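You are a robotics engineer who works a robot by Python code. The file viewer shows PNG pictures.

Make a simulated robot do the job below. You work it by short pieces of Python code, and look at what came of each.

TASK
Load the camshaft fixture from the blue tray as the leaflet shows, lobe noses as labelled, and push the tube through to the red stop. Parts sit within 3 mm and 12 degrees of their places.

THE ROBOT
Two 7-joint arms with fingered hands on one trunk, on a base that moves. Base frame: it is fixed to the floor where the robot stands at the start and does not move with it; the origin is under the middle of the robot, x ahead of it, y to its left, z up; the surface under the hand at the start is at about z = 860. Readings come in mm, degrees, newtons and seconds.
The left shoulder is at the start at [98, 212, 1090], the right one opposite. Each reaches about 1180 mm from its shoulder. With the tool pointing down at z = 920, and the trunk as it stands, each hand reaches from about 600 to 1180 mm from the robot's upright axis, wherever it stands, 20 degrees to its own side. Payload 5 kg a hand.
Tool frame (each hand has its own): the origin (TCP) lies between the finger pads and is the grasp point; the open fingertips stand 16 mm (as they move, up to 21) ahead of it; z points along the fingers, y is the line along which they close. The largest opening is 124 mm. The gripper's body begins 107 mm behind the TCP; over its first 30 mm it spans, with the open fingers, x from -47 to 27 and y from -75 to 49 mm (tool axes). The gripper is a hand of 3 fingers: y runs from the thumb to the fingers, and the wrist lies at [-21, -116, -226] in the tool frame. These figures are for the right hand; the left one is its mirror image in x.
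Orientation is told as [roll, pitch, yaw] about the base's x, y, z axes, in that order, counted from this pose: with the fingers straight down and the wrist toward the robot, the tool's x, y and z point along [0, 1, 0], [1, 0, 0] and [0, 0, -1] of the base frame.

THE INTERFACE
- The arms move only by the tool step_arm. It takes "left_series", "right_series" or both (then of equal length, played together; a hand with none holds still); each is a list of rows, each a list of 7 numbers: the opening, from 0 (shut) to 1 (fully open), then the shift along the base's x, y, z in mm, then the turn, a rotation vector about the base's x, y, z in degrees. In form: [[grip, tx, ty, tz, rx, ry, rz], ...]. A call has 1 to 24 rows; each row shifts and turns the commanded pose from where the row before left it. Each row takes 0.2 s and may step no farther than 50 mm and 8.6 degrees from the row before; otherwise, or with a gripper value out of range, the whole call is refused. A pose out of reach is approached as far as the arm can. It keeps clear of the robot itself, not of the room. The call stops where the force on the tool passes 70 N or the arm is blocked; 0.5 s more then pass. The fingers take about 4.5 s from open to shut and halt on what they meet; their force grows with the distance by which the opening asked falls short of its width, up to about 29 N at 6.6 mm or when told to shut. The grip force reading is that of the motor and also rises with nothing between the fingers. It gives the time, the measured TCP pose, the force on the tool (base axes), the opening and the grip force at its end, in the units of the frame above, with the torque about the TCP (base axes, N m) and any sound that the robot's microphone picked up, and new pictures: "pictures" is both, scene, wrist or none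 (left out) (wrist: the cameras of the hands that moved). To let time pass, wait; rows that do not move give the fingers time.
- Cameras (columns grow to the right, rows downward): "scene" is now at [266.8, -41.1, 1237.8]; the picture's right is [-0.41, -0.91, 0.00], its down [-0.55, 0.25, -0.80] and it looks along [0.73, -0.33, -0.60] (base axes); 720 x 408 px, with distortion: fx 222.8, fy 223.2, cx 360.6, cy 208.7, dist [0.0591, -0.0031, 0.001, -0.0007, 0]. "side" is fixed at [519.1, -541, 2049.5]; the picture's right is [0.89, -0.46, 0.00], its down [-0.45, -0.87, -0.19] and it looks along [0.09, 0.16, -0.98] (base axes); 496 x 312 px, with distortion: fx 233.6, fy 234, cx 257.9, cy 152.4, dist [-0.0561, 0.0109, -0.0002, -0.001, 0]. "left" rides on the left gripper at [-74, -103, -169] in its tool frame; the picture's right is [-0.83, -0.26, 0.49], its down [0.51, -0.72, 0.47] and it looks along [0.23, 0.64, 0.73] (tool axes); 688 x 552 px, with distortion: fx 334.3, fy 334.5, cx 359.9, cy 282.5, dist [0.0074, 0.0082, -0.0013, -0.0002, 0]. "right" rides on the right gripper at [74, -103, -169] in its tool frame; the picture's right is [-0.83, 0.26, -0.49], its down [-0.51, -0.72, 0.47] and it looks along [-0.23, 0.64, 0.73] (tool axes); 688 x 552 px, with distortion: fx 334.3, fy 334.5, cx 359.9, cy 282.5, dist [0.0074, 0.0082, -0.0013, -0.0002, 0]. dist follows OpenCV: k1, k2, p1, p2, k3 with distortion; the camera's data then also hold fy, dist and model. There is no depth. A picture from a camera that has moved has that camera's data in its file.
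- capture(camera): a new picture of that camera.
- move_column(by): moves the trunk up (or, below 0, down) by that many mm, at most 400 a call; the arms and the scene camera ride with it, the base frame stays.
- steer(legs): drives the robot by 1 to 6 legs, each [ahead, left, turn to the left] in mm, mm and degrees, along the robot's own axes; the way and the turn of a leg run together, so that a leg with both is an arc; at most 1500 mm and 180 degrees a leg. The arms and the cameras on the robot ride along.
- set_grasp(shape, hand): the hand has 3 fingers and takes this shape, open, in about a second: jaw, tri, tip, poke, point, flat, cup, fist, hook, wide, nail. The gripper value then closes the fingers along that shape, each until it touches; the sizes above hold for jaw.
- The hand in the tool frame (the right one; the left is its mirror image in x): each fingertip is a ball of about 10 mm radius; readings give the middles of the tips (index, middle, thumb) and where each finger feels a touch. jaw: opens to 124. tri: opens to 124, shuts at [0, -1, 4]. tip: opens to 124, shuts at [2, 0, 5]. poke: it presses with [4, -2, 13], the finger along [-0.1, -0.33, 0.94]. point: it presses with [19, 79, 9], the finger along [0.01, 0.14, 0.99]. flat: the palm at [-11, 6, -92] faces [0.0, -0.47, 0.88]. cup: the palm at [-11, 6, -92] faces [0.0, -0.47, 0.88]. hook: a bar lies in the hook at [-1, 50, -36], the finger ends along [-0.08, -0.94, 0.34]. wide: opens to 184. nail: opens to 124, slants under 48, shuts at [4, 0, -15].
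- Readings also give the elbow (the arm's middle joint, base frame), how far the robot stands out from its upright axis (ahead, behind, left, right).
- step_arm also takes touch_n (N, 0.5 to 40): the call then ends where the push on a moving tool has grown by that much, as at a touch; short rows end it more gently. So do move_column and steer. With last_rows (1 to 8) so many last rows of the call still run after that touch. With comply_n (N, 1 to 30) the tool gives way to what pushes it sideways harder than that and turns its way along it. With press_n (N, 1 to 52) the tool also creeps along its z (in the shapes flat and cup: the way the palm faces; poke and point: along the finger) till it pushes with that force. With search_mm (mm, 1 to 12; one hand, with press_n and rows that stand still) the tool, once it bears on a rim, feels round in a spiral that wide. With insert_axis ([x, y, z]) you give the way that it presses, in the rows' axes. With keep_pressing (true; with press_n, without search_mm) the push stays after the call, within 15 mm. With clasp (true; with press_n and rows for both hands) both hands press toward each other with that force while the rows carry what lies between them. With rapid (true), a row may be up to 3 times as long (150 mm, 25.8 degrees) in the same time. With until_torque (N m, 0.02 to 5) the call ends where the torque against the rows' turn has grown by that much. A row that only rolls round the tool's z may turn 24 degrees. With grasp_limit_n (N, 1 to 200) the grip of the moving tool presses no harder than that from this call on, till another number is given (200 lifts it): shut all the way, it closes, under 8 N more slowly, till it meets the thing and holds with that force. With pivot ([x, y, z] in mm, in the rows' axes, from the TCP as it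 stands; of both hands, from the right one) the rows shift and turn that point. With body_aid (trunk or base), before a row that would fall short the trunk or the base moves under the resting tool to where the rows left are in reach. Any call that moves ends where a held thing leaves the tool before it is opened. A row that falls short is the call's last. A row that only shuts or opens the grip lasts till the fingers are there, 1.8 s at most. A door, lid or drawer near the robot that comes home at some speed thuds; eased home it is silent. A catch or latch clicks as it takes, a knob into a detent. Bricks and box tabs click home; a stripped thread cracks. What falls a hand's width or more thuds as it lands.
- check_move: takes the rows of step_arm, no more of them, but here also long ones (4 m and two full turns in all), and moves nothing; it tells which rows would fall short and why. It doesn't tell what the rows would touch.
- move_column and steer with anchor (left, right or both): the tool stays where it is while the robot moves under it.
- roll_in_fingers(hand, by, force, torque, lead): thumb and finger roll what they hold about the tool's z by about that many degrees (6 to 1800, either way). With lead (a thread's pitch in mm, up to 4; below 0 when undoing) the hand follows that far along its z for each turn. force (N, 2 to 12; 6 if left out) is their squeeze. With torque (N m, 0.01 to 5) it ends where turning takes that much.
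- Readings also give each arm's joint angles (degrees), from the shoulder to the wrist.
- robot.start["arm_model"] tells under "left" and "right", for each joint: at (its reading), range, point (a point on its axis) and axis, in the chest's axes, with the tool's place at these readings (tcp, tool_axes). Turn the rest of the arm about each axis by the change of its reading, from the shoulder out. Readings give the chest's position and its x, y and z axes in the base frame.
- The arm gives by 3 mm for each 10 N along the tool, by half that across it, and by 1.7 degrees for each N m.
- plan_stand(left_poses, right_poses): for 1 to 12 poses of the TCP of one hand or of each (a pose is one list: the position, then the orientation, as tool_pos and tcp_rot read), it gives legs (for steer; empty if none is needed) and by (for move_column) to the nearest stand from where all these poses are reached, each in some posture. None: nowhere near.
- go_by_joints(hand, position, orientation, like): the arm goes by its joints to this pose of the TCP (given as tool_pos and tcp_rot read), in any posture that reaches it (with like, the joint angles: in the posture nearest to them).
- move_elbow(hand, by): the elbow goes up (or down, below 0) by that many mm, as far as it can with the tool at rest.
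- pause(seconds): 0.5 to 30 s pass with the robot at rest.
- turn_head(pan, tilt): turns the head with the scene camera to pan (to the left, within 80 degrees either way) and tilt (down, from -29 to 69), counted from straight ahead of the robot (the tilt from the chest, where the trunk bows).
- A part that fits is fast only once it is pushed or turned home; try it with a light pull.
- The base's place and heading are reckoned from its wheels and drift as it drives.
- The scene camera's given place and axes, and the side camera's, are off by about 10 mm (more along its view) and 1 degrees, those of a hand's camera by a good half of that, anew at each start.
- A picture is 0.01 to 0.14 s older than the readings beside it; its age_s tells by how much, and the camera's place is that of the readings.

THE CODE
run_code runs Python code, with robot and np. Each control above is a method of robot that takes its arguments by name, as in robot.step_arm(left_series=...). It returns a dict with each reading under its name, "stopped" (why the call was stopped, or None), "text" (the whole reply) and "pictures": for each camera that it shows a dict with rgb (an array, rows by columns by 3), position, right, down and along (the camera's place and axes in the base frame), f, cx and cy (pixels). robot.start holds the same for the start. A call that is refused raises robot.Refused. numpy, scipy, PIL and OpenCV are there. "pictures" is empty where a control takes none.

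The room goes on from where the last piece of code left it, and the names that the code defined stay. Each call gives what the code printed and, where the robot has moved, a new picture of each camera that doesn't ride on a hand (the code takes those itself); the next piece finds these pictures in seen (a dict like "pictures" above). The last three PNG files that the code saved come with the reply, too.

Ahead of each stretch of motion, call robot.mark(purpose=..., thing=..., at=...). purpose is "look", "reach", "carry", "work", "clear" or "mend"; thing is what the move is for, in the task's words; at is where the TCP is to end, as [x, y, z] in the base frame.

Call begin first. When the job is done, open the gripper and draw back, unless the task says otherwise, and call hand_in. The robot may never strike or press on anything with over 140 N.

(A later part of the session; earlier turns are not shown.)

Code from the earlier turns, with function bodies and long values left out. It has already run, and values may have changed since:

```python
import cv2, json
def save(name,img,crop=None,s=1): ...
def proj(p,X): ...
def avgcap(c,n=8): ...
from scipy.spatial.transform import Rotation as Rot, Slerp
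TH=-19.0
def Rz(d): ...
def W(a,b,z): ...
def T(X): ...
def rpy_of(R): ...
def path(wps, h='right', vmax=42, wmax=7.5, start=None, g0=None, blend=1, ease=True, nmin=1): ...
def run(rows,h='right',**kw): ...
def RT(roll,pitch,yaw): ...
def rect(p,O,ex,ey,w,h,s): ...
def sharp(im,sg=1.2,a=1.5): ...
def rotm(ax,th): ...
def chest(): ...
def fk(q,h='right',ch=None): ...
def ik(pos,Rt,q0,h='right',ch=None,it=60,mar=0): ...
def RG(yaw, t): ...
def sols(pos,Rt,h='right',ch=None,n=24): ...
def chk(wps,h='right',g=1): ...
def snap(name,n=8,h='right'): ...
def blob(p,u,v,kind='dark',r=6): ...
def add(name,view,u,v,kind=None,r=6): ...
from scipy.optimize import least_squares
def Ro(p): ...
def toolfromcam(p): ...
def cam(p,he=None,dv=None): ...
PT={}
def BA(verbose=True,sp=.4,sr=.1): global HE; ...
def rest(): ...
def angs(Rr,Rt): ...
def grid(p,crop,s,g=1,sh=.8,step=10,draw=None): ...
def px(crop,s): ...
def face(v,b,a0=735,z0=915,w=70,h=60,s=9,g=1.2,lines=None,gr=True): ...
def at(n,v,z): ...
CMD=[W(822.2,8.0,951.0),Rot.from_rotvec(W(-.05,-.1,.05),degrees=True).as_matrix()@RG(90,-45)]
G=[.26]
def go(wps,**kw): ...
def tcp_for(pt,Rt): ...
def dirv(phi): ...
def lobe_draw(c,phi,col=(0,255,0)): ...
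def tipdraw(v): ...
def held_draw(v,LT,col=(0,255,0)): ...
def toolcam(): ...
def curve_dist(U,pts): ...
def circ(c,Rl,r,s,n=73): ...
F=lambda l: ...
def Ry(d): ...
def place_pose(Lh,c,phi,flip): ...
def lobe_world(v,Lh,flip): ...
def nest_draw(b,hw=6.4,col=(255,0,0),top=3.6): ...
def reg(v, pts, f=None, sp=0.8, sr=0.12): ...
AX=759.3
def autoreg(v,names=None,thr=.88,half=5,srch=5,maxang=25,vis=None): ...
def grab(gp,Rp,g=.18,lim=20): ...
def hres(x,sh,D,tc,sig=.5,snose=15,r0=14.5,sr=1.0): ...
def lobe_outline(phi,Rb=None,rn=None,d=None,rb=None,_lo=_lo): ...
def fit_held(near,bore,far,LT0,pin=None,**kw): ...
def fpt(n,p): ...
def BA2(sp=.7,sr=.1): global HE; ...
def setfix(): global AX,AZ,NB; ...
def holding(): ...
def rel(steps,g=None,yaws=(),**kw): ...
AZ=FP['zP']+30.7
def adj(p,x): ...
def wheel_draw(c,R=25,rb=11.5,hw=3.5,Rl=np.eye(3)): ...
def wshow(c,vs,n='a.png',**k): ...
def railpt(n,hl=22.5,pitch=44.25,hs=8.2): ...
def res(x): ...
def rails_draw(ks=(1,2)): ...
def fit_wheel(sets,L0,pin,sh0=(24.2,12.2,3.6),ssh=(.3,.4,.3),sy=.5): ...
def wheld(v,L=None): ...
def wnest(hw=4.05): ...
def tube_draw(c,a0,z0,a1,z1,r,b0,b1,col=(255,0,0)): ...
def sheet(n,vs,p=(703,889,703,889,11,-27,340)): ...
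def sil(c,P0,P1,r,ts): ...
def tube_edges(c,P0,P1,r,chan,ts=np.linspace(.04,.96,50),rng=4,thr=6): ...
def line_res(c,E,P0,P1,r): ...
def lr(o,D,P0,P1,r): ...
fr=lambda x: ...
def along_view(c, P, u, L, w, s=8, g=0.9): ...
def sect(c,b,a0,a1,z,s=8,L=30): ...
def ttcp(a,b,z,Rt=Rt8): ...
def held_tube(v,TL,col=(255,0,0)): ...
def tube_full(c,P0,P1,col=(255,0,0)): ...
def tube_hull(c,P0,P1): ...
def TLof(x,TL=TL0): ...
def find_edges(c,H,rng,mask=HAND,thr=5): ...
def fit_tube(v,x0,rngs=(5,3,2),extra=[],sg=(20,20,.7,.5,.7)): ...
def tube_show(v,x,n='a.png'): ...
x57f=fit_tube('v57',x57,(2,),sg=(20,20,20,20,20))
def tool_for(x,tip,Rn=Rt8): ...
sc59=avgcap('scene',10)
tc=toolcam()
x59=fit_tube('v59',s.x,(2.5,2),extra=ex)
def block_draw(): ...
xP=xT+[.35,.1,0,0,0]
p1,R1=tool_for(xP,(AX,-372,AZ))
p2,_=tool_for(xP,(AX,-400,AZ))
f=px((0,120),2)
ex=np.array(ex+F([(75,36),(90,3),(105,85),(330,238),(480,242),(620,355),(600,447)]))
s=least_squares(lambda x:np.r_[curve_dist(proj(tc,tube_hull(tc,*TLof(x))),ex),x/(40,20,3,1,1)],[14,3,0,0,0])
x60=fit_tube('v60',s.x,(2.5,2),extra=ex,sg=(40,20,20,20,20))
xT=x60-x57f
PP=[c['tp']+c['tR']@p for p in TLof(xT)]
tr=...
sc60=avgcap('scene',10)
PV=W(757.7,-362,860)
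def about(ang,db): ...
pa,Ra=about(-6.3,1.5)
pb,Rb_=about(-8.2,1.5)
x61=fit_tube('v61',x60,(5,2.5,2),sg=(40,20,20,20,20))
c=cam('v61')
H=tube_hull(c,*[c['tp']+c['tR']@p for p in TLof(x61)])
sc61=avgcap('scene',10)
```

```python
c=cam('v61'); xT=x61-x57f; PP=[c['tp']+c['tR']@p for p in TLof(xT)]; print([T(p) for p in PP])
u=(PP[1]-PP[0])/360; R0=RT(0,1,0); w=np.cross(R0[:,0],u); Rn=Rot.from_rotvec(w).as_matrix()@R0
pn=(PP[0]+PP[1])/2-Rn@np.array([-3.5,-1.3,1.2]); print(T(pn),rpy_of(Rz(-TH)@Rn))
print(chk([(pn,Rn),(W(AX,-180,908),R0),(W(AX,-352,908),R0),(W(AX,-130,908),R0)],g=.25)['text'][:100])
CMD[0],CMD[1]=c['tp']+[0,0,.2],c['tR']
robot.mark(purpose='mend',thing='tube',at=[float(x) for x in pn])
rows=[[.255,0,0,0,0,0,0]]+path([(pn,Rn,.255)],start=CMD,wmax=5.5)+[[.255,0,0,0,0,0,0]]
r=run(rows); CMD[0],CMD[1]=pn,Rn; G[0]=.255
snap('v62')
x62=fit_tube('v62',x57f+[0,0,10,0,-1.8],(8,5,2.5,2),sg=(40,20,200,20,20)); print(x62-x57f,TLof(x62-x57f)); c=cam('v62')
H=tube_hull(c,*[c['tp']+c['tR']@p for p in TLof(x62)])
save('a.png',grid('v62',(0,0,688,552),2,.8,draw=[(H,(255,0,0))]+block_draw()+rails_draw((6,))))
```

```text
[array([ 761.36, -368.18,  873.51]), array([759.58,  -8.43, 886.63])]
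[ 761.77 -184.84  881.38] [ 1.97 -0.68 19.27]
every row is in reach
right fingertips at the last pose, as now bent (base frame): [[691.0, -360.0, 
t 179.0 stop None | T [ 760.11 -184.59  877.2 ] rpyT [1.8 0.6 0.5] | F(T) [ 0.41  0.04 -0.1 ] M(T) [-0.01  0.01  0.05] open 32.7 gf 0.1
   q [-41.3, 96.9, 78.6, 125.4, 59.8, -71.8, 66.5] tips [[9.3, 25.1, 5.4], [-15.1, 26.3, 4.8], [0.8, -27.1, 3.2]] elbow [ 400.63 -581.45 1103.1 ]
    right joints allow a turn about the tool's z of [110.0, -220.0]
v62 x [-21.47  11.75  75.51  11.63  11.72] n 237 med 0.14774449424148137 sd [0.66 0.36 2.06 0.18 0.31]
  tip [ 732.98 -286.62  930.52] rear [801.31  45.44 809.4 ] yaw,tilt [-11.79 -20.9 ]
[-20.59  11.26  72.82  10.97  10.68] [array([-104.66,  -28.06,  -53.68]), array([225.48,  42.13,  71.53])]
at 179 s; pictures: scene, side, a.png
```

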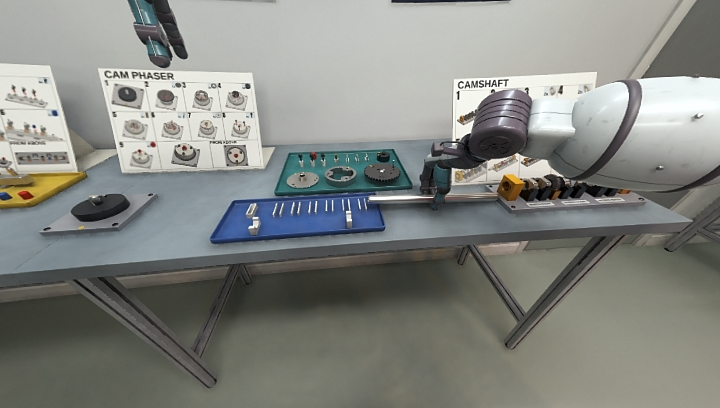

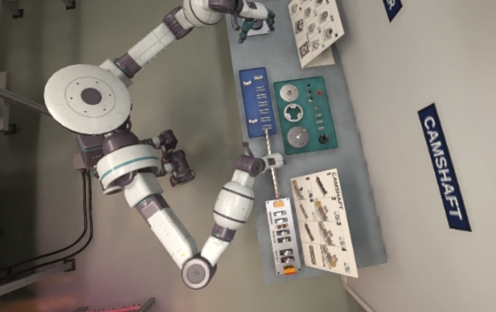

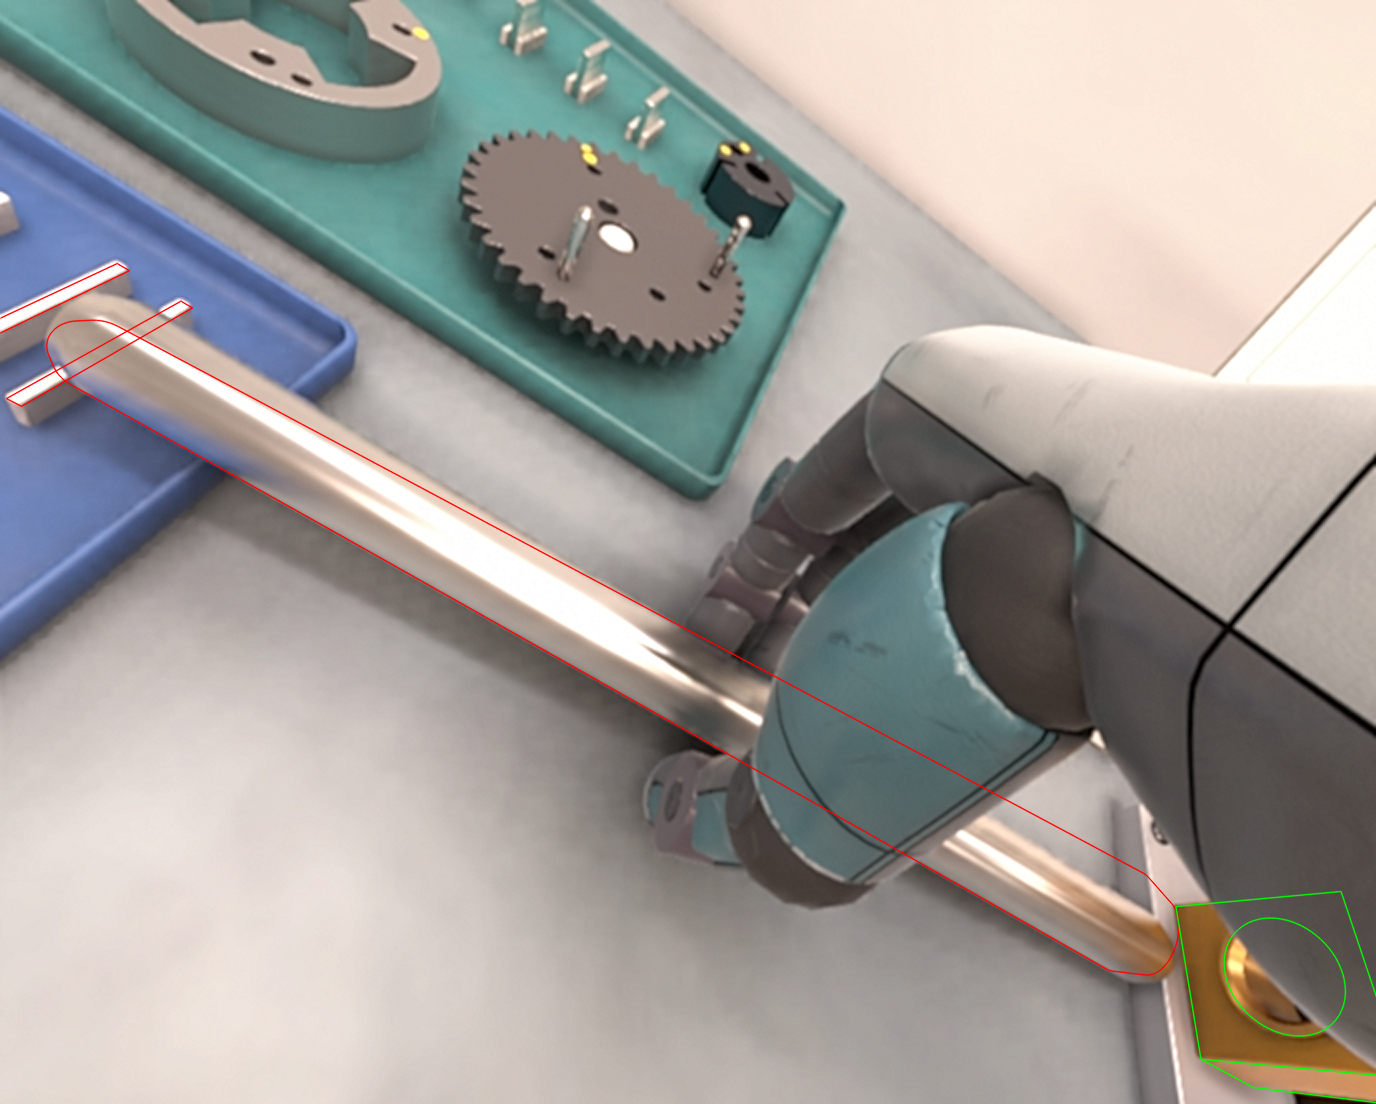

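```python
def x_from_world(v,PP):
    c=cam(v); L=[c['tR'].T@(p-c['tp']) for p in PP]
    return least_squares(lambda x:np.ravel(np.array(TLof(x))-L),np.zeros(5)).x
print(T(cam('v62')['tp']))
xi=x_from_world('v62',PP); print(xi)
x62=fit_tube('v62',xi+x57f,(3,2),sg=(40,20,200,20,20)); print(x62-x57f,TLof(x62-x57f)); c=cam('v62')
H=tube_hull(c,*[c['tp']+c['tR']@p for p in TLof(x62)])
save('a.png',grid('v62',(0,0,688,552),2,.8,draw=[(H,(255,0,0))]))
```

```text
[ 760.28 -184.13  877.92]
[ 0.28  0.04  9.62  1.47 -5.35]
v62 x [-0.8   0.88 14.46  2.88 -3.18] n 320 med 0.3013120899330023 sd [0.28 0.17 0.83 0.25 0.41]
  tip [ 759.91 -363.34  875.15] rear [763.32  -3.42 881.43] yaw,tilt [-0.54  1.  ]
[ 0.07  0.39 11.77  2.23 -4.22] [array([-181.95,   -1.14,   -0.69]), array([178.03,   2.74,  -1.7 ])]
at 179 s; pictures: a.png
```

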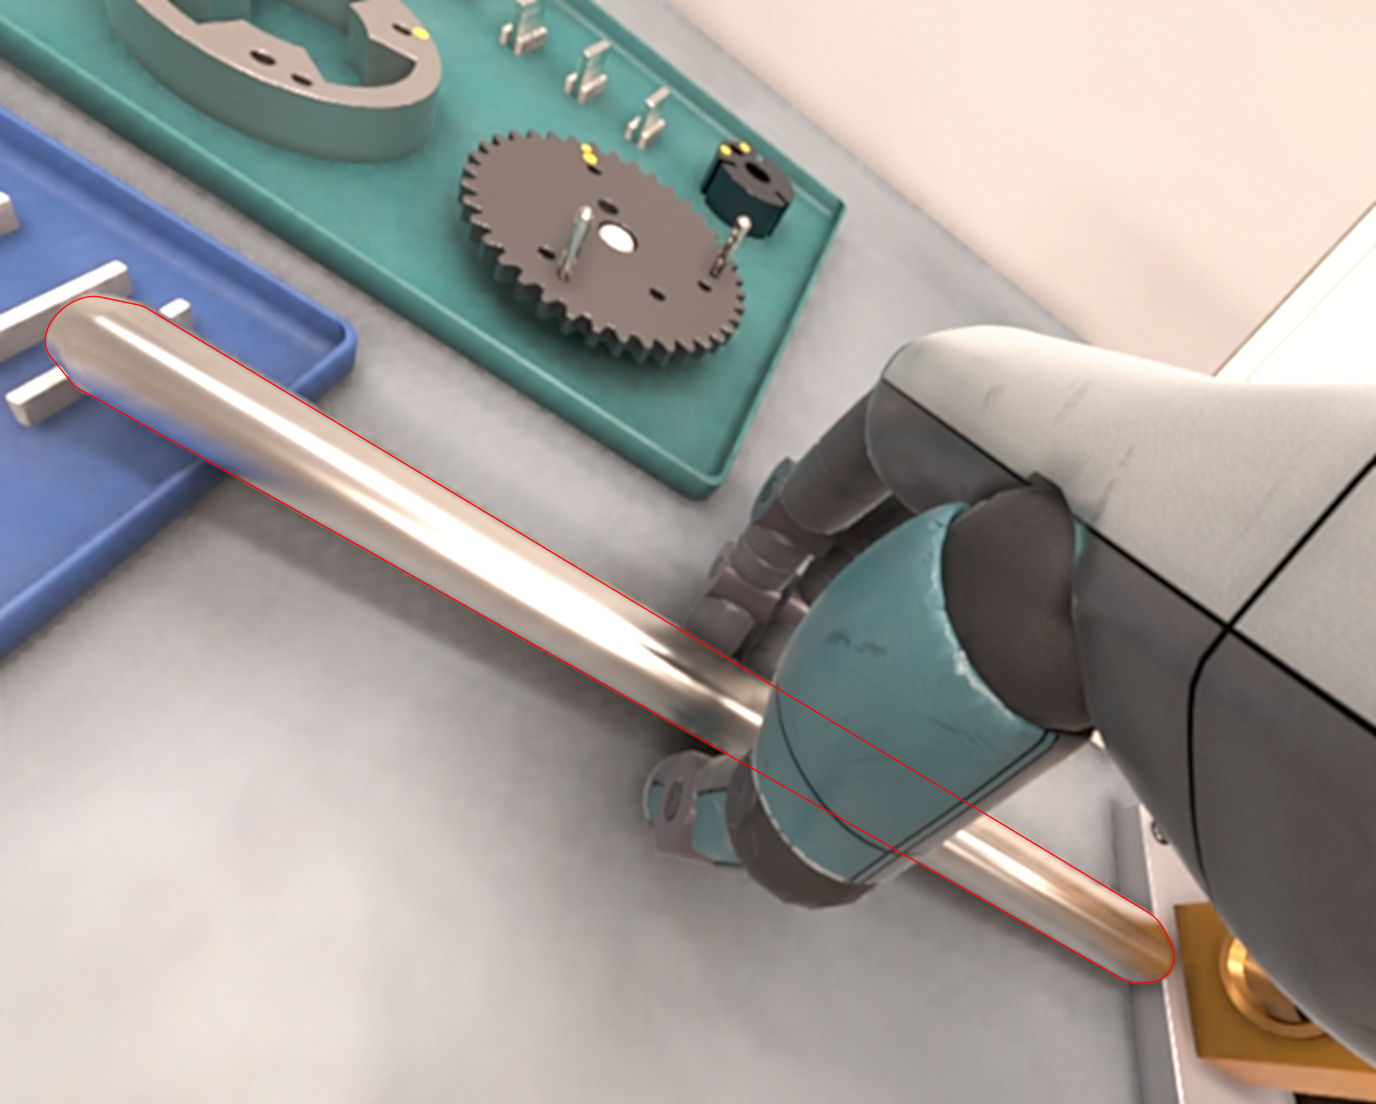

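```python
CMD[0]=W(760.2,-184.3,877.6)
r=rel([(1.6,.5,3,.255),(0,0,0,0),(0,0,0,0),(0,0,0,0)])
t_=r.get('right_touch')
if t_ and all(k is not None for k in t_):
    xP=np.array([.6,0,10.2,0,-1.8]); p1,R1=tool_for(xP,(AX,-366,AZ),Rn); print(T(p1),rpy_of(Rz(-TH)@R1))
    robot.mark(purpose='carry',thing='tube',at=[float(x) for x in p1])
    r=go([(p1,R1,0,7)],hold=2)
snap('v63')
x63=fit_tube('v63',xP+x57f,(3,2),sg=(40,20,200,20,20)); c=cam('v63')
H=tube_hull(c,*[c['tp']+c['tR']@p for p in TLof(x63)])
save('a.png',grid('v63',(0,0,688,552),2,.8,draw=[(H,(255,0,0))]+block_draw()))
sc63=avgcap('scene',10); save('b.png',grid(sc63,(345,160,545,220),7,.9))
```

```text
t 181.3 stop None | T [ 760.11 -184.91  880.2 ] rpyT [1.9 0.7 0.5] | F(T) [ 0.13 -0.06 -2.1 ] M(T) [-0.03 -0.   -0.02] open 17.0 gf 28.5
   q [-41.0, 97.0, 78.6, 125.2, 60.1, -71.9, 66.3] tips [[9.0, 16.4, 4.9], [-15.9, 17.2, 4.6], [-0.1, -19.7, 3.0]] elbow [ 401.75 -582.86 1101.  ]
    left_mean force [-0.17, -0.1, -0.11]
    right_mean force [-0.51, 0.55, -0.24]
    right_touch [[8.9, 10.0, 1.9], [-16.2, 10.9, 1.4], [-0.1, -12.9, 1.6]]
    right joints allow a turn about the tool's z of [110.0, -220.0]
   rest [ 760.93 -185.38  878.82] cmd [ 761.8 -183.8  880.6]
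[ 760.28 -182.45  907.33] [-0.65  0.23 19.23]
t 183.6 stop None | T [ 759.68 -183.04  908.6 ] rpyT [-0.6  1.   0.4] | F(T) [ 0.32  0.   -6.9 ] M(T) [0.03 0.   0.01] open 16.9 gf 29.1
   q [-38.1, 98.5, 79.4, 125.2, 62.2, -76.9, 65.0] tips [[9.0, 16.4, 4.9], [-15.9, 17.2, 4.6], [-0.1, -19.7, 3.0]] elbow [ 411.08 -576.79 1110.4 ]
    left_mean force [-0.11, 0.21, -0.07]
    right_mean force [0.15, -0.04, -6.65]
    right_touch [[8.7, 10.3, 1.8], [-15.7, 11.5, 1.8], [0.2, -13.6, 1.1]]
    right joints allow a turn about the tool's z of [110.0, -220.0]
   rest [ 759.77 -182.18  908.08] err [-0.51  0.27  0.75] [0.07 0.08 0.23]
v63 x [ 4.51 -2.69 -0.97 -3.09 -8.91] n 234 med 0.5083643715696271 sd [0.28 0.18 0.81 0.31 0.48]
  tip [ 765.12 -376.17  900.48] rear [747.3  -17.5  925.78] yaw,tilt [2.85 4.04]
at 184 s; pictures: scene, side, a.png, b.png
```

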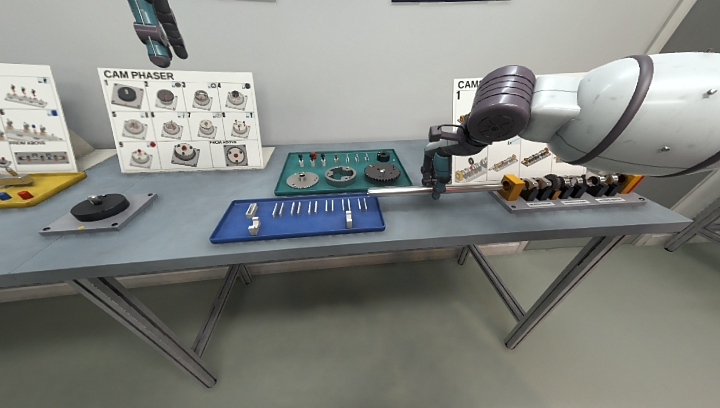

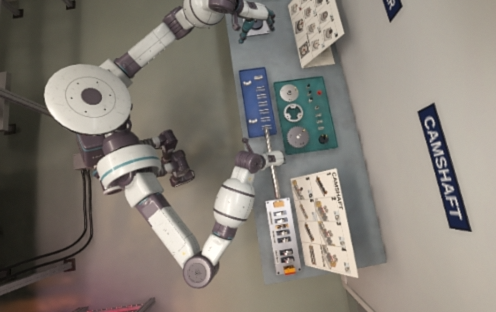

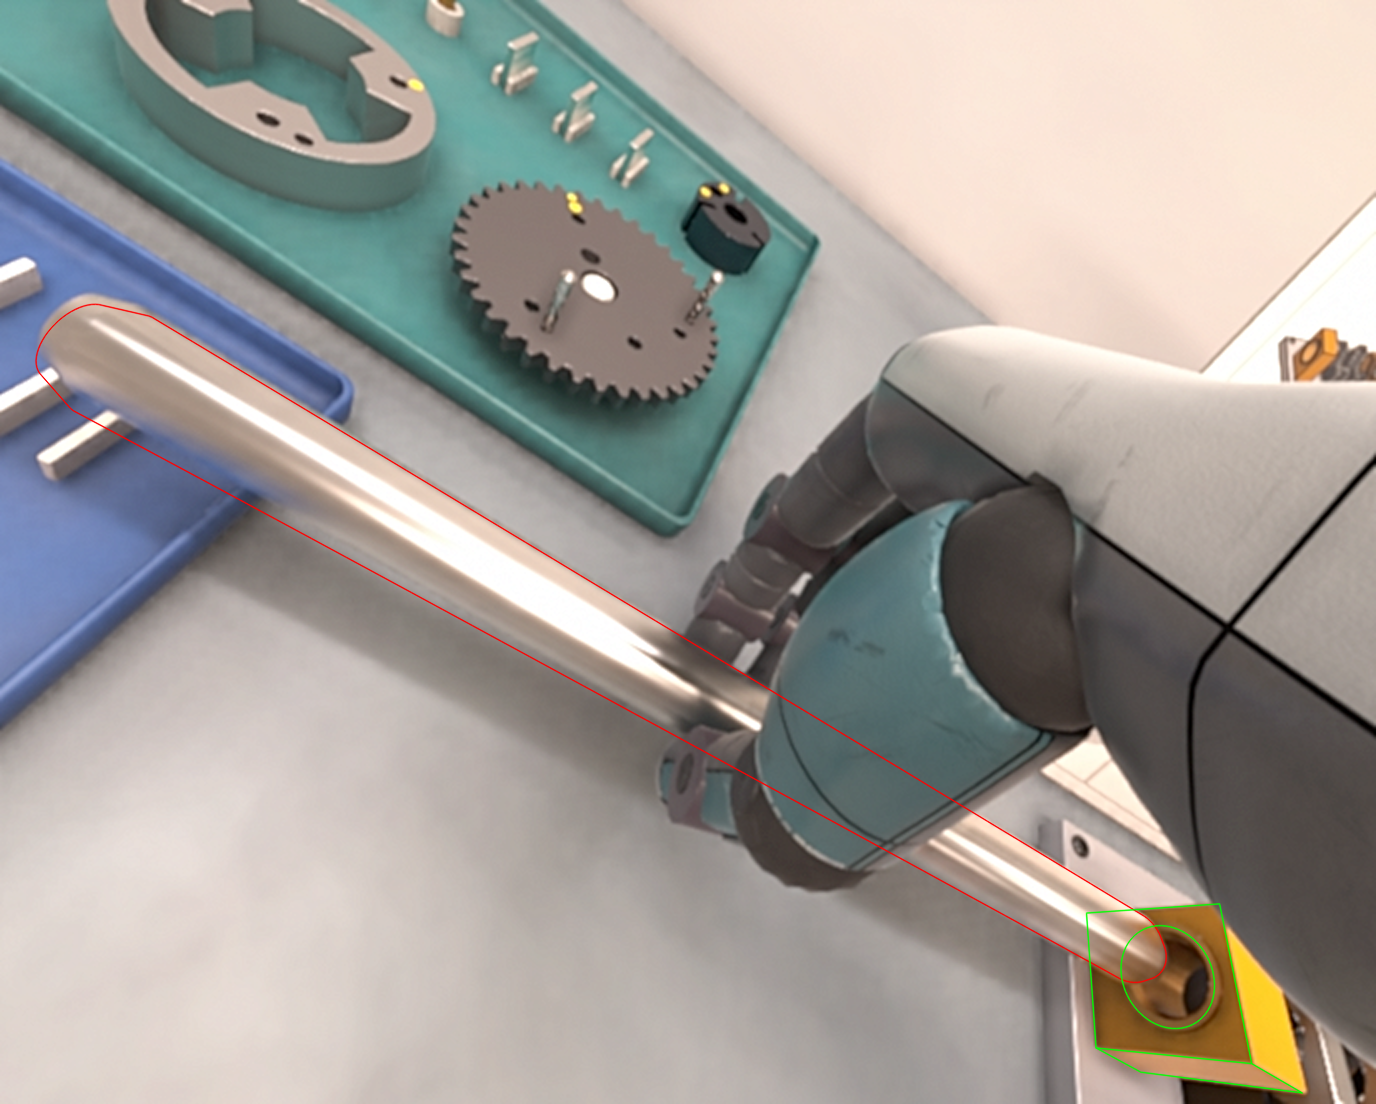

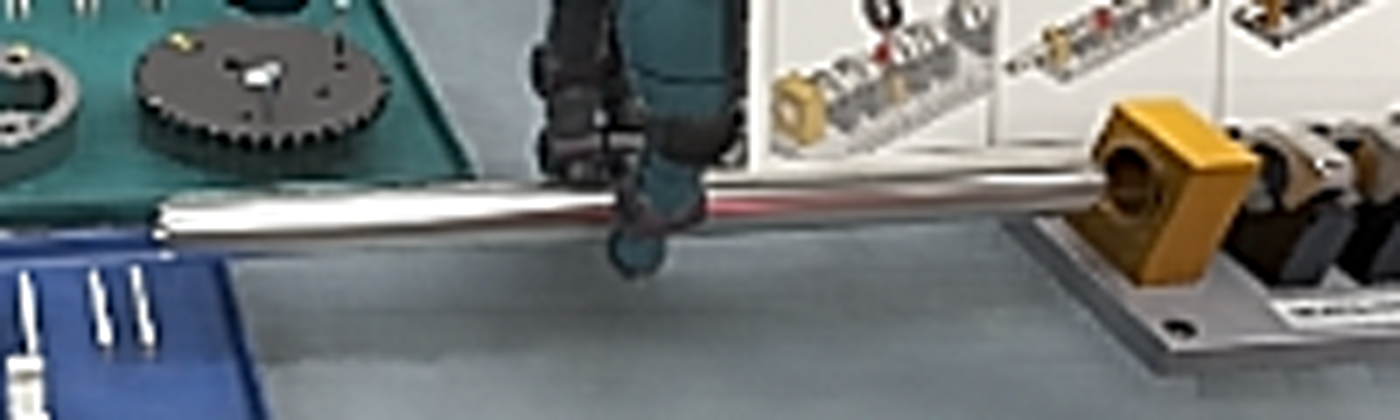

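```python
f=px((0,0),2)
ex=np.array(F([(41,335),(55,308),(90,293),(135,302),(66,380),(112,412),(350,432),(500,524),(650,615),(400,571),(560,662),(1167,955),(1140,984),(1000,828),(1000,909)]))
s=least_squares(lambda x:np.r_[curve_dist(proj(tc,tube_hull(tc,*TLof(x))),ex),(x-xP-x57f)/(20,20,2,1,1)],xP+x57f); print(s.x,np.round(s.fun,1))
x63=fit_tube('v63',s.x,(2.5,2,1.5),sg=(40,20,200,20,20)); c=cam('v63'); print(x63-x57f)
H=tube_hull(c,*[c['tp']+c['tR']@p for p in TLof(x63)])
save('a.png',grid('v63',(0,120,688,552),2,.8,draw=[(H,(255,0,0))]))
save('b.png',grid('v63',(490,395,660,552),7,.8,draw=[(H,(255,0,0))]+block_draw()+[(W(*PT[n])[None],(255,0,0)) for n in('FL','NL','n1bNL')]))
```

```text
[-0.09  0.67 13.9   2.1  -2.91] [ 0.5 -0.5 -0.7 -0.6  0.3 -1.2  0.   0.4  0.3  0.2  0.2 -0.1 -0.5  0.4
  1.8  0.   0.   0.5  1.4 -2.2]
v63 x [-0.9   1.09 16.66  2.81 -1.24] n 294 med 0.5733734202429225 sd [0.4  0.25 1.23 0.35 0.56]
  tip [ 758.31 -359.16  911.04] rear [763.56   0.69 901.92] yaw,tilt [-0.84 -1.45]
[-0.03  0.61 13.97  2.15 -2.28]
at 184 s; pictures: a.png, b.png
```

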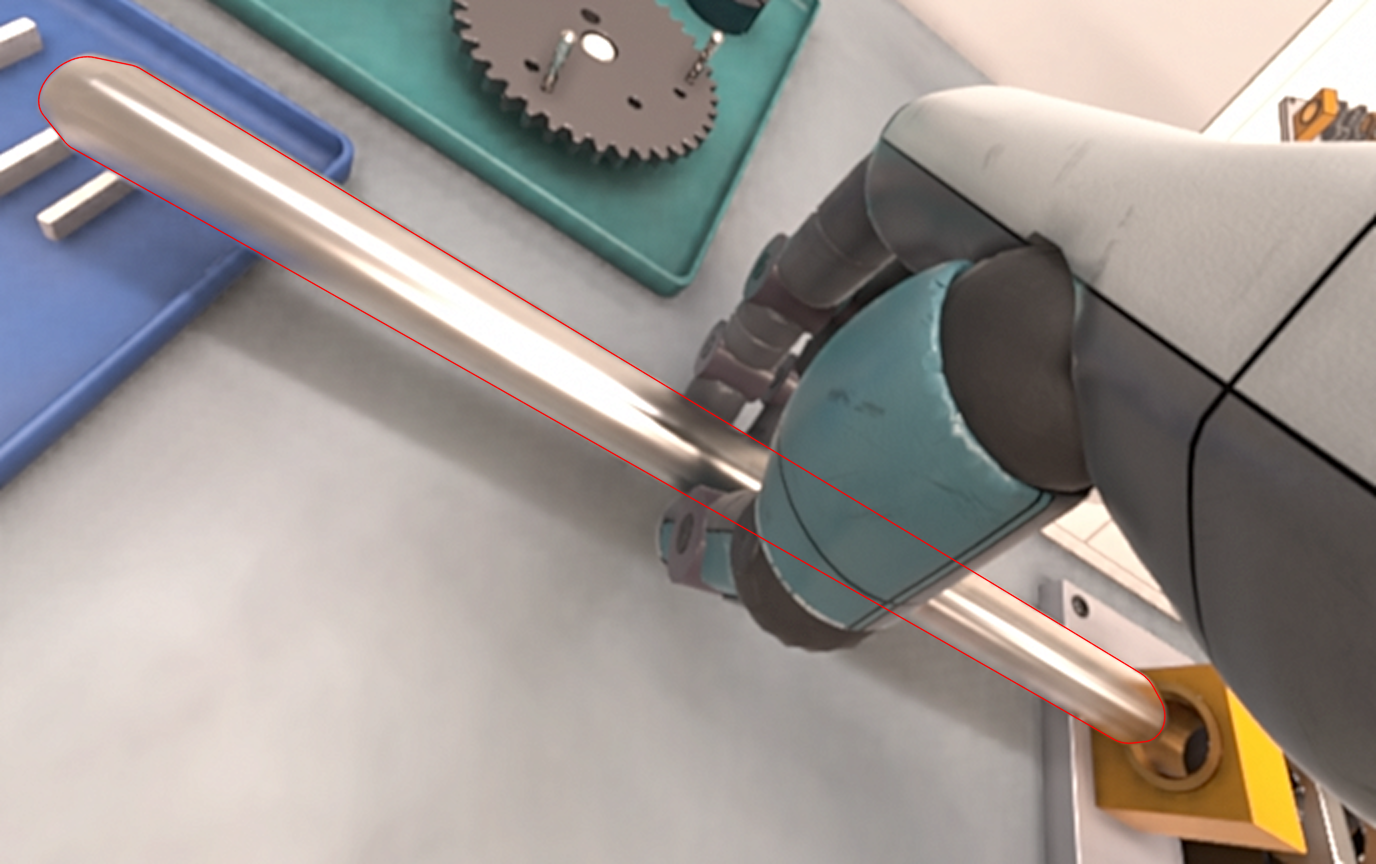

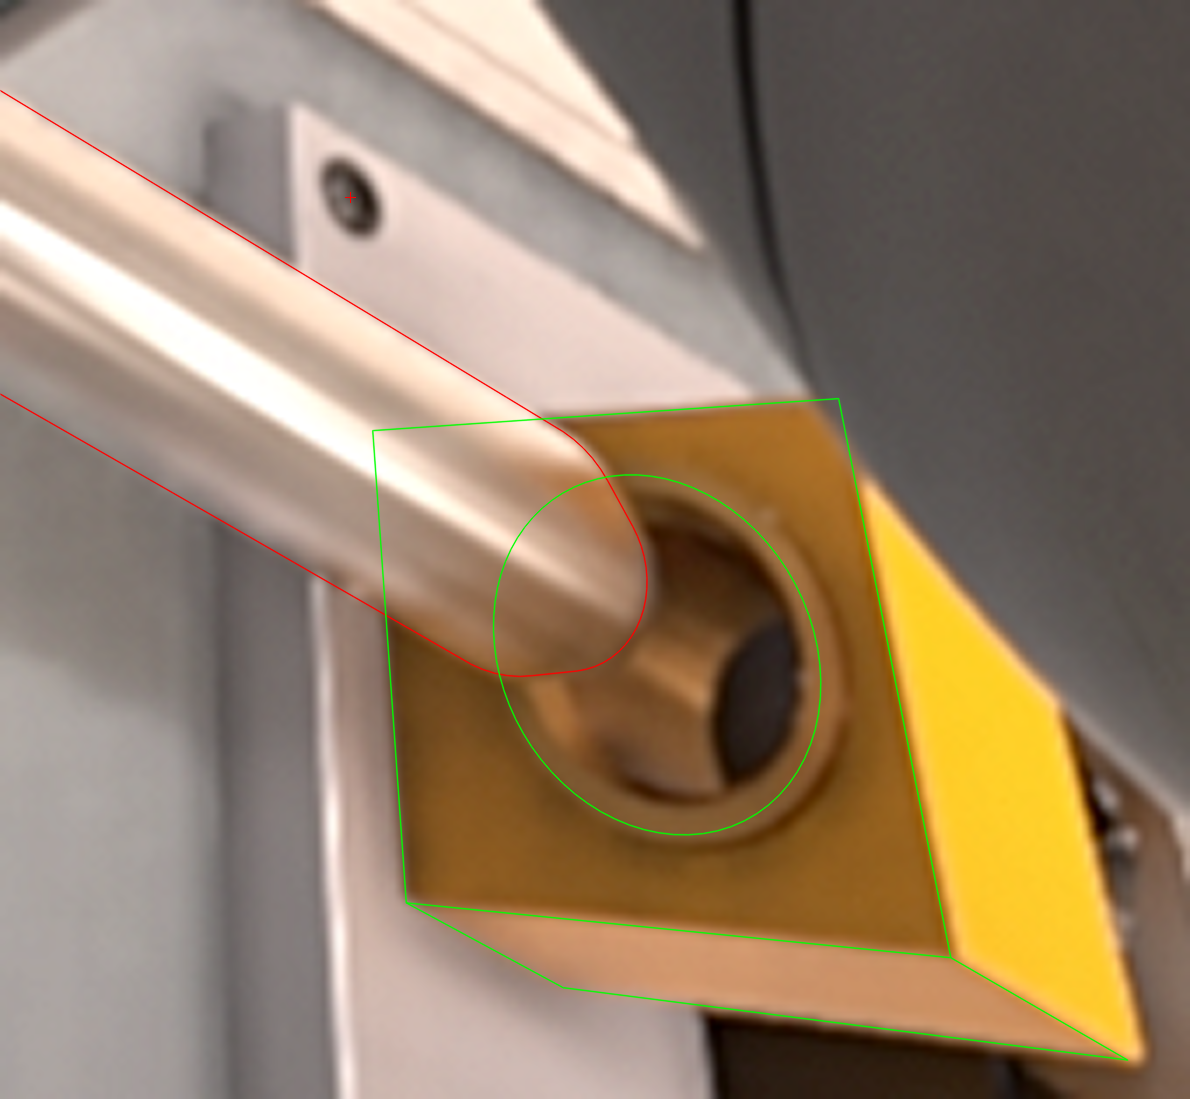

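```python
f=px((490,395),7)
reg('v63',{'FL':(351,198),'gNL':(954,957),'gNR':(1138,1063),'gbNL':(407,901)},f)
d_=np.array([.77,-.47,-2.2,-.84,-1.23]); c=cam('v63')
sc63=avgcap('scene',24)
f=px((345,160),7)
obs=[(PT['gFL'],(1116,101)),(PT['gNL'],(1192,163)),(PT['gNR'],(1257,160)),(PT['gbNL'],(1143,286)),(PT['gbNR'],(1203,283)),(PT['NL'],(1181,328)),(PT['gFR'],(1173,99))]
for k,sg,pf,pn_ in((5,-1,(25,272),(31,346)),(6,1,(95,269),(106,343)),(6,-1,(136,267),(149,340))):
    b=181.25-44.25*(k-2)+8.1*sg; obs+=[((791.4,b,873),pf)]
X=np.array([W(*o[0]) for o in obs]); U=np.array([f(*o[1]) for o in obs])
s=least_squares(lambda x:np.r_[((proj(adj(sc63,x),X)-U)/.3).ravel(),x[:3]/10,x[3:]/1],np.zeros(6)); SC=adj(sc63,s.x); XS=s.x; print(s.x,np.round(proj(SC,X)-U,1).tolist())
for k in(0,1,2,3):
    PP=[c['tp']+c['tR']@p for p in TLof(x63-x57f+k*d_)]; print(k,[T(p) for p in PP])
q=dict(SC); ims=[]
for im_ in(sc63,sc59):
    q['rgb']=sharp(im_['rgb'],1,.3); im=rect(q,W(AX,10,935),W(0,-1,0),W(0,0,-1),430,60,3.2); im=cv2.resize(im,None,fx=1,fy=2.5,interpolation=cv2.INTER_CUBIC)
    for z in(906-14.4,906,906+14.4):
        for xx in range(0,im.shape[1],40): cv2.line(im,(xx,int((935-z)*8)),(xx+8,int((935-z)*8)),(255,0,0),1)
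    ims.append(im)
save('a.png',np.vstack(ims))
```

```text
v63 shift T [ 0.14 -0.19 -0.39] [ 0.02 -0.01  0.02] rms 0.36 [] tcp [ 759.91 -182.37  907.69]
[ -0.5   -1.48 -14.42   0.28  -1.02   0.6 ] [[-0.4, 0.3], [0.3, 0.2], [0.6, 0.0], [-0.8, -0.2], [-0.2, -0.3], [-0.0, -0.2], [0.5, 0.1], [0.1, 0.1], [0.0, 0.0], [-0.1, -0.0]]
0 [array([ 759.48, -362.12,  908.68]), array([761.67,  -2.14, 905.24])]
1 [array([ 760.22, -364.33,  907.32]), array([759.55,  -4.33, 908.77])]
2 [array([ 760.96, -366.49,  905.95]), array([757.43,  -6.57, 912.3 ])]
3 [array([ 761.7 , -368.61,  904.59]), array([755.31,  -8.84, 915.82])]
at 184 s; pictures: a.png
```

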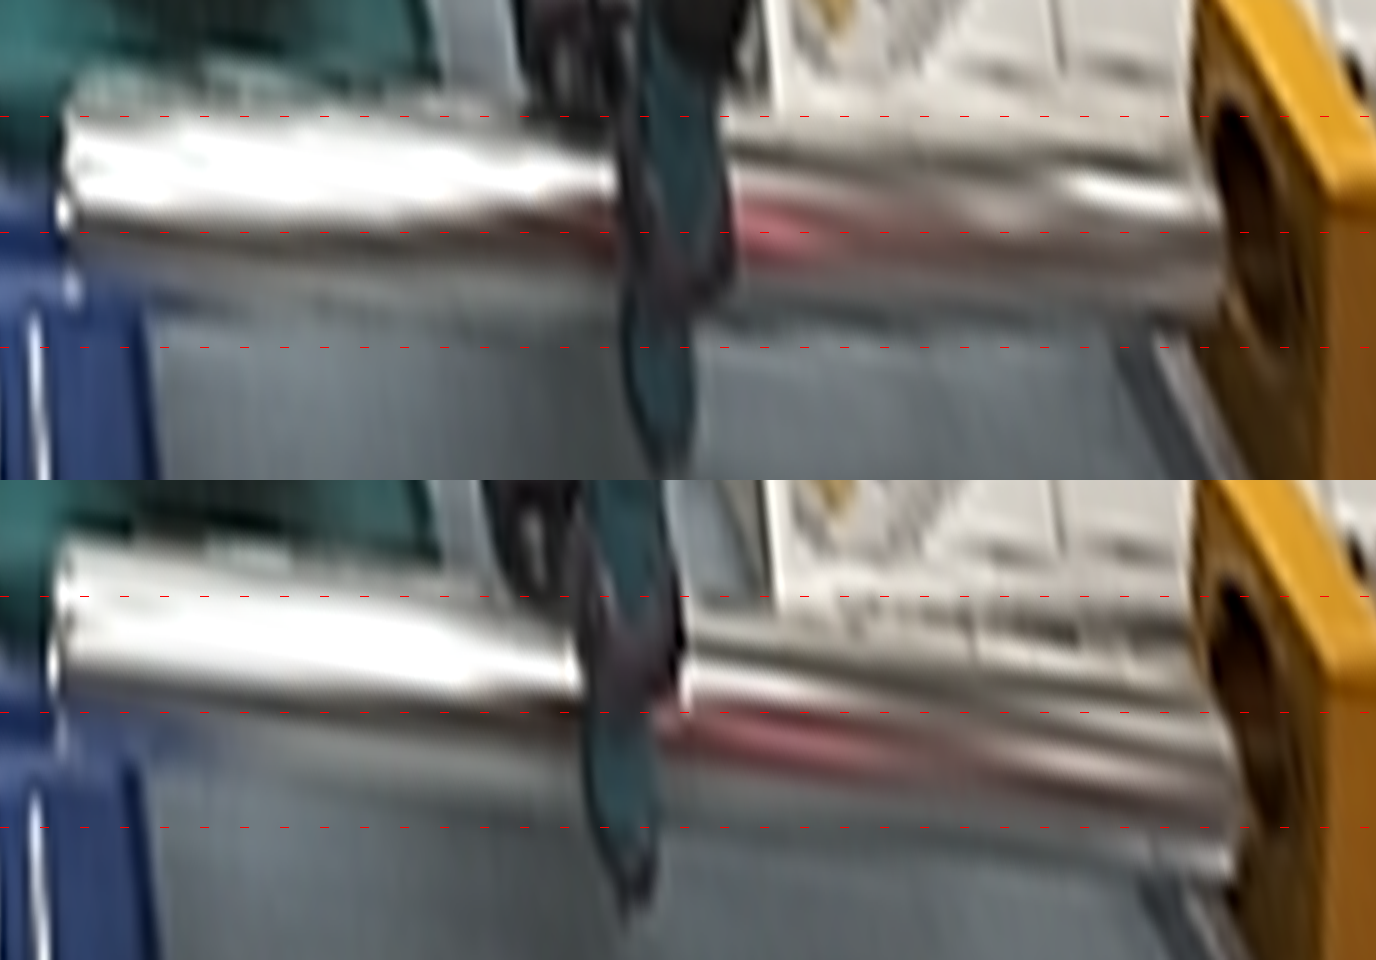

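```python
xT=x63-x57f+1.6*d_; print(xT)
CMD[0],CMD[1]=cam('v63')['tp'],cam('v63')['tR']; Rk=CMD[1]
p1,R1=tool_for(xT,(AX,-372,AZ),Rk); p2,_=tool_for(xT,(AX,-420,AZ),Rk); print(T(p1),rpy_of(Rz(-TH)@R1))
robot.mark(purpose='work',thing='tube',at=[float(x) for x in p1+W(0,-162,0)])
r=go([(p1,R1,0,3.2),(p2,R1,0,4.8)],touch_n=6,ease=False)
snap('v64'); c=cam('v64')
H=tube_hull(c,*[c['tp']+c['tR']@p for p in TLof(x63)])
save('a.png',grid('v64',(0,120,688,552),2,.8,draw=[(H,(255,0,0))]+block_draw()))
sc64=avgcap('scene',10); save('b.png',grid(sc64,(380,150,660,230),5,.9))
```

```text
[ 1.2  -0.14 10.45  0.81 -4.25]
[ 759.4  -188.74  905.01] [-1.19  0.51 19.1 ]
t 186.6 stop None | T [ 759.46 -237.69  904.1 ] rpyT [-1.3  0.8  0. ] | F(T) [-0.07  0.19 -7.9 ] M(T) [-0.03 -0.02  0.01] open 16.8 gf 28.7
   q [-36.6, 92.9, 78.1, 124.4, 62.5, -75.3, 59.1] tips [[9.0, 16.4, 4.9], [-15.9, 17.2, 4.6], [-0.1, -19.7, 3.0]] elbow [ 374.01 -595.05 1098.1 ]
    right_touch [[9.0, 9.7, 1.6], [-15.8, 10.9, 2.4], [0.0, -12.5, 1.4]]
    right joints allow a turn about the tool's z of [130.0, -220.0]
   rest [ 759.42 -237.32  904.35] err [ 0.01 -0.58 -0.66] [-0.12 -0.23 -0.11]
at 187 s; pictures: scene, side, a.png, b.png
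```

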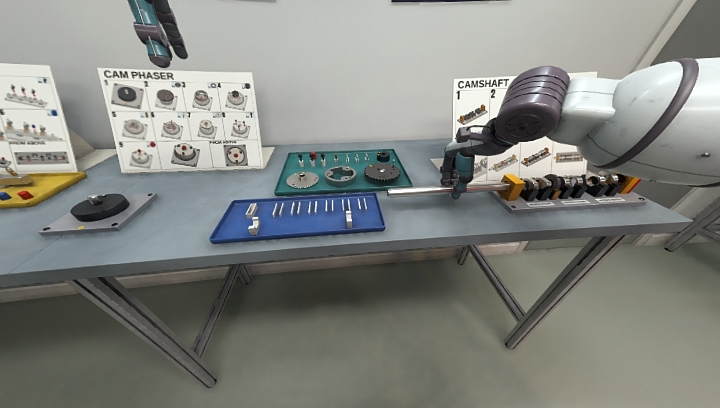

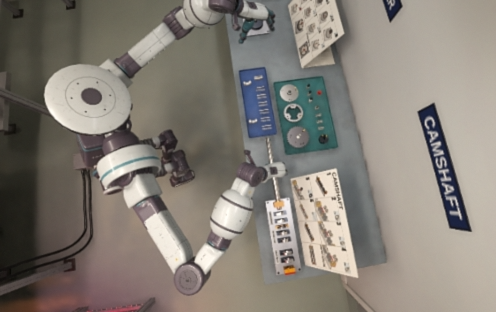

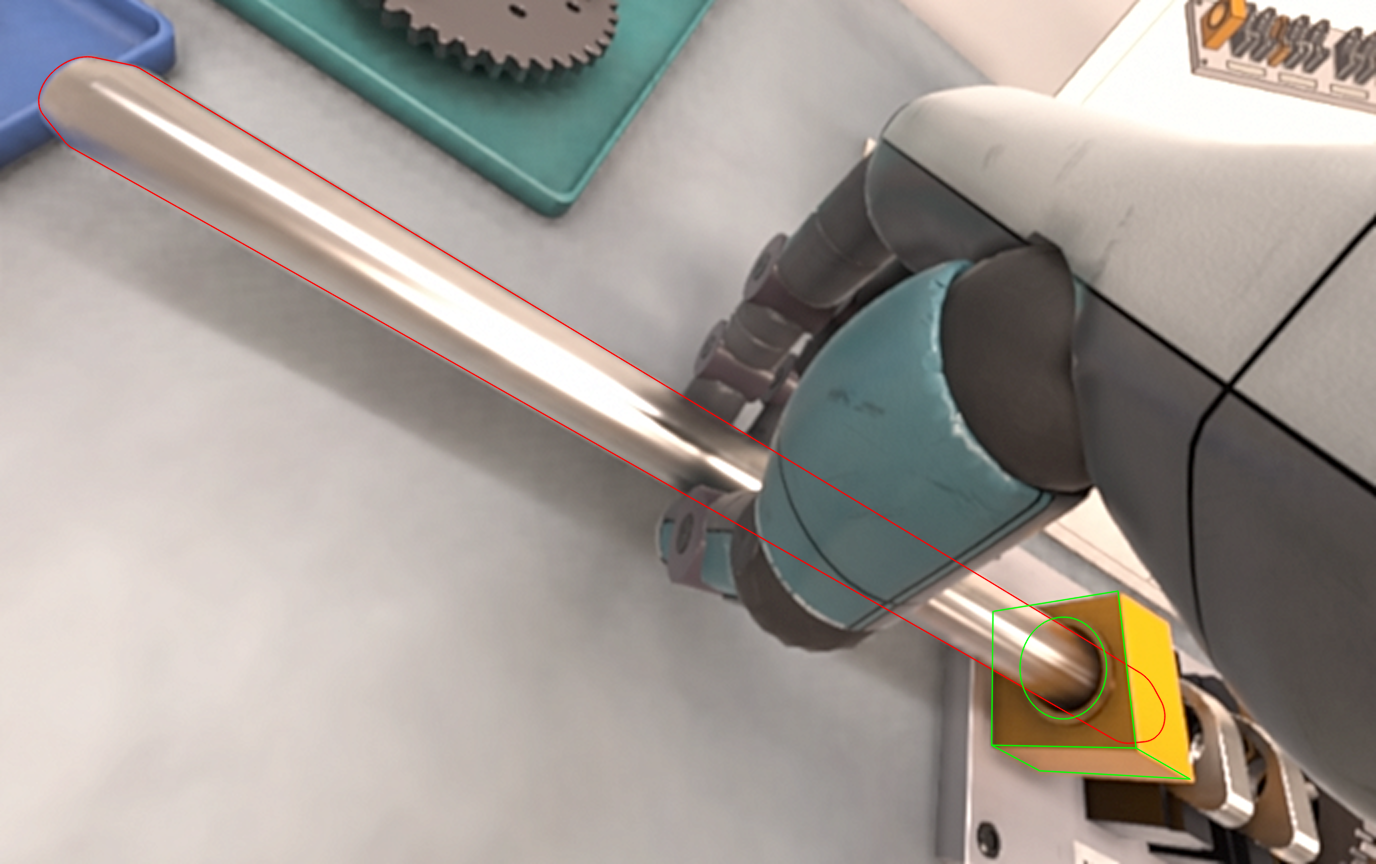

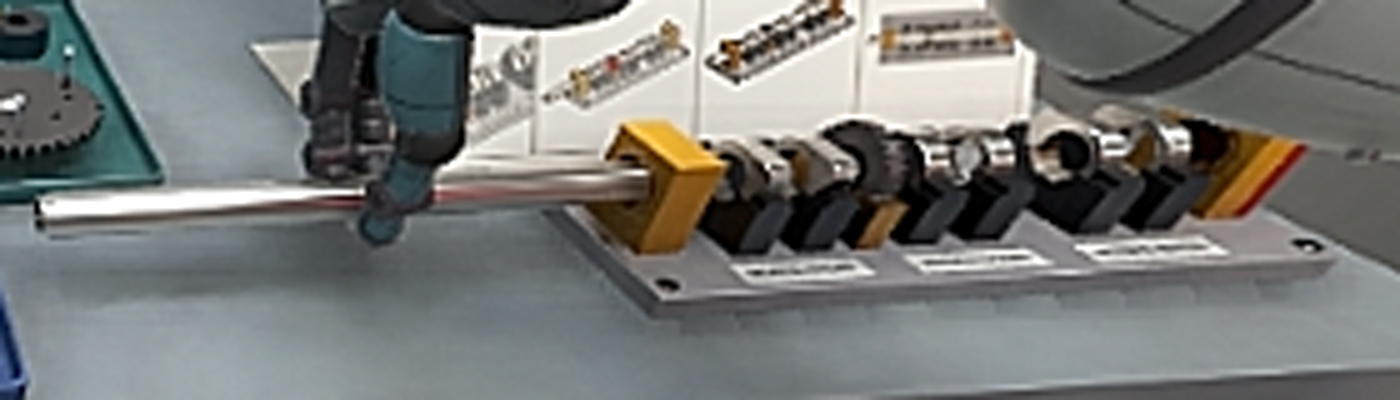

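```python
r=rel([(0,-4.87,.1)]*8+[(0,-4.87,0)]*15,touch_n=6)
snap('v65'); c=cam('v65')
H=tube_hull(c,*[c['tp']+c['tR']@p for p in TLof(x63)])
save('a.png',grid('v65',(0,120,688,552),2,.8,draw=[(H,(255,0,0))]+block_draw()))
sc65=avgcap('scene',10); save('b.png',grid(sc65,(380,150,660,230),5,.9))
save('c.png',grid('v65',(420,380,688,552),5,.8))
```

```text
t 191.6 stop None | T [ 758.66 -348.39  904.8 ] rpyT [-1.3  0.8  0. ] | F(T) [-0.56 -0.51 -6.8 ] M(T) [ 0.04 -0.01 -0.01] open 17.0 gf 28.5
   q [-35.8, 82.5, 79.0, 119.9, 66.1, -71.2, 44.0] tips [[8.3, 15.8, 3.8], [-15.9, 17.2, 4.6], [-1.2, -19.9, 3.0]] elbow [ 294.49 -628.57 1073.4 ]
    right_touch [[7.3, 9.9, 2.3], [-16.1, 10.4, 2.3], [-0.5, -13.4, 0.8]]
    right joints allow a turn about the tool's z of [130.0, -210.0]
   rest [ 758.63 -348.44  904.73] cmd [ 759.4  -348.75  905.81]
at 192 s; pictures: scene, side, a.png, b.png, c.png
```

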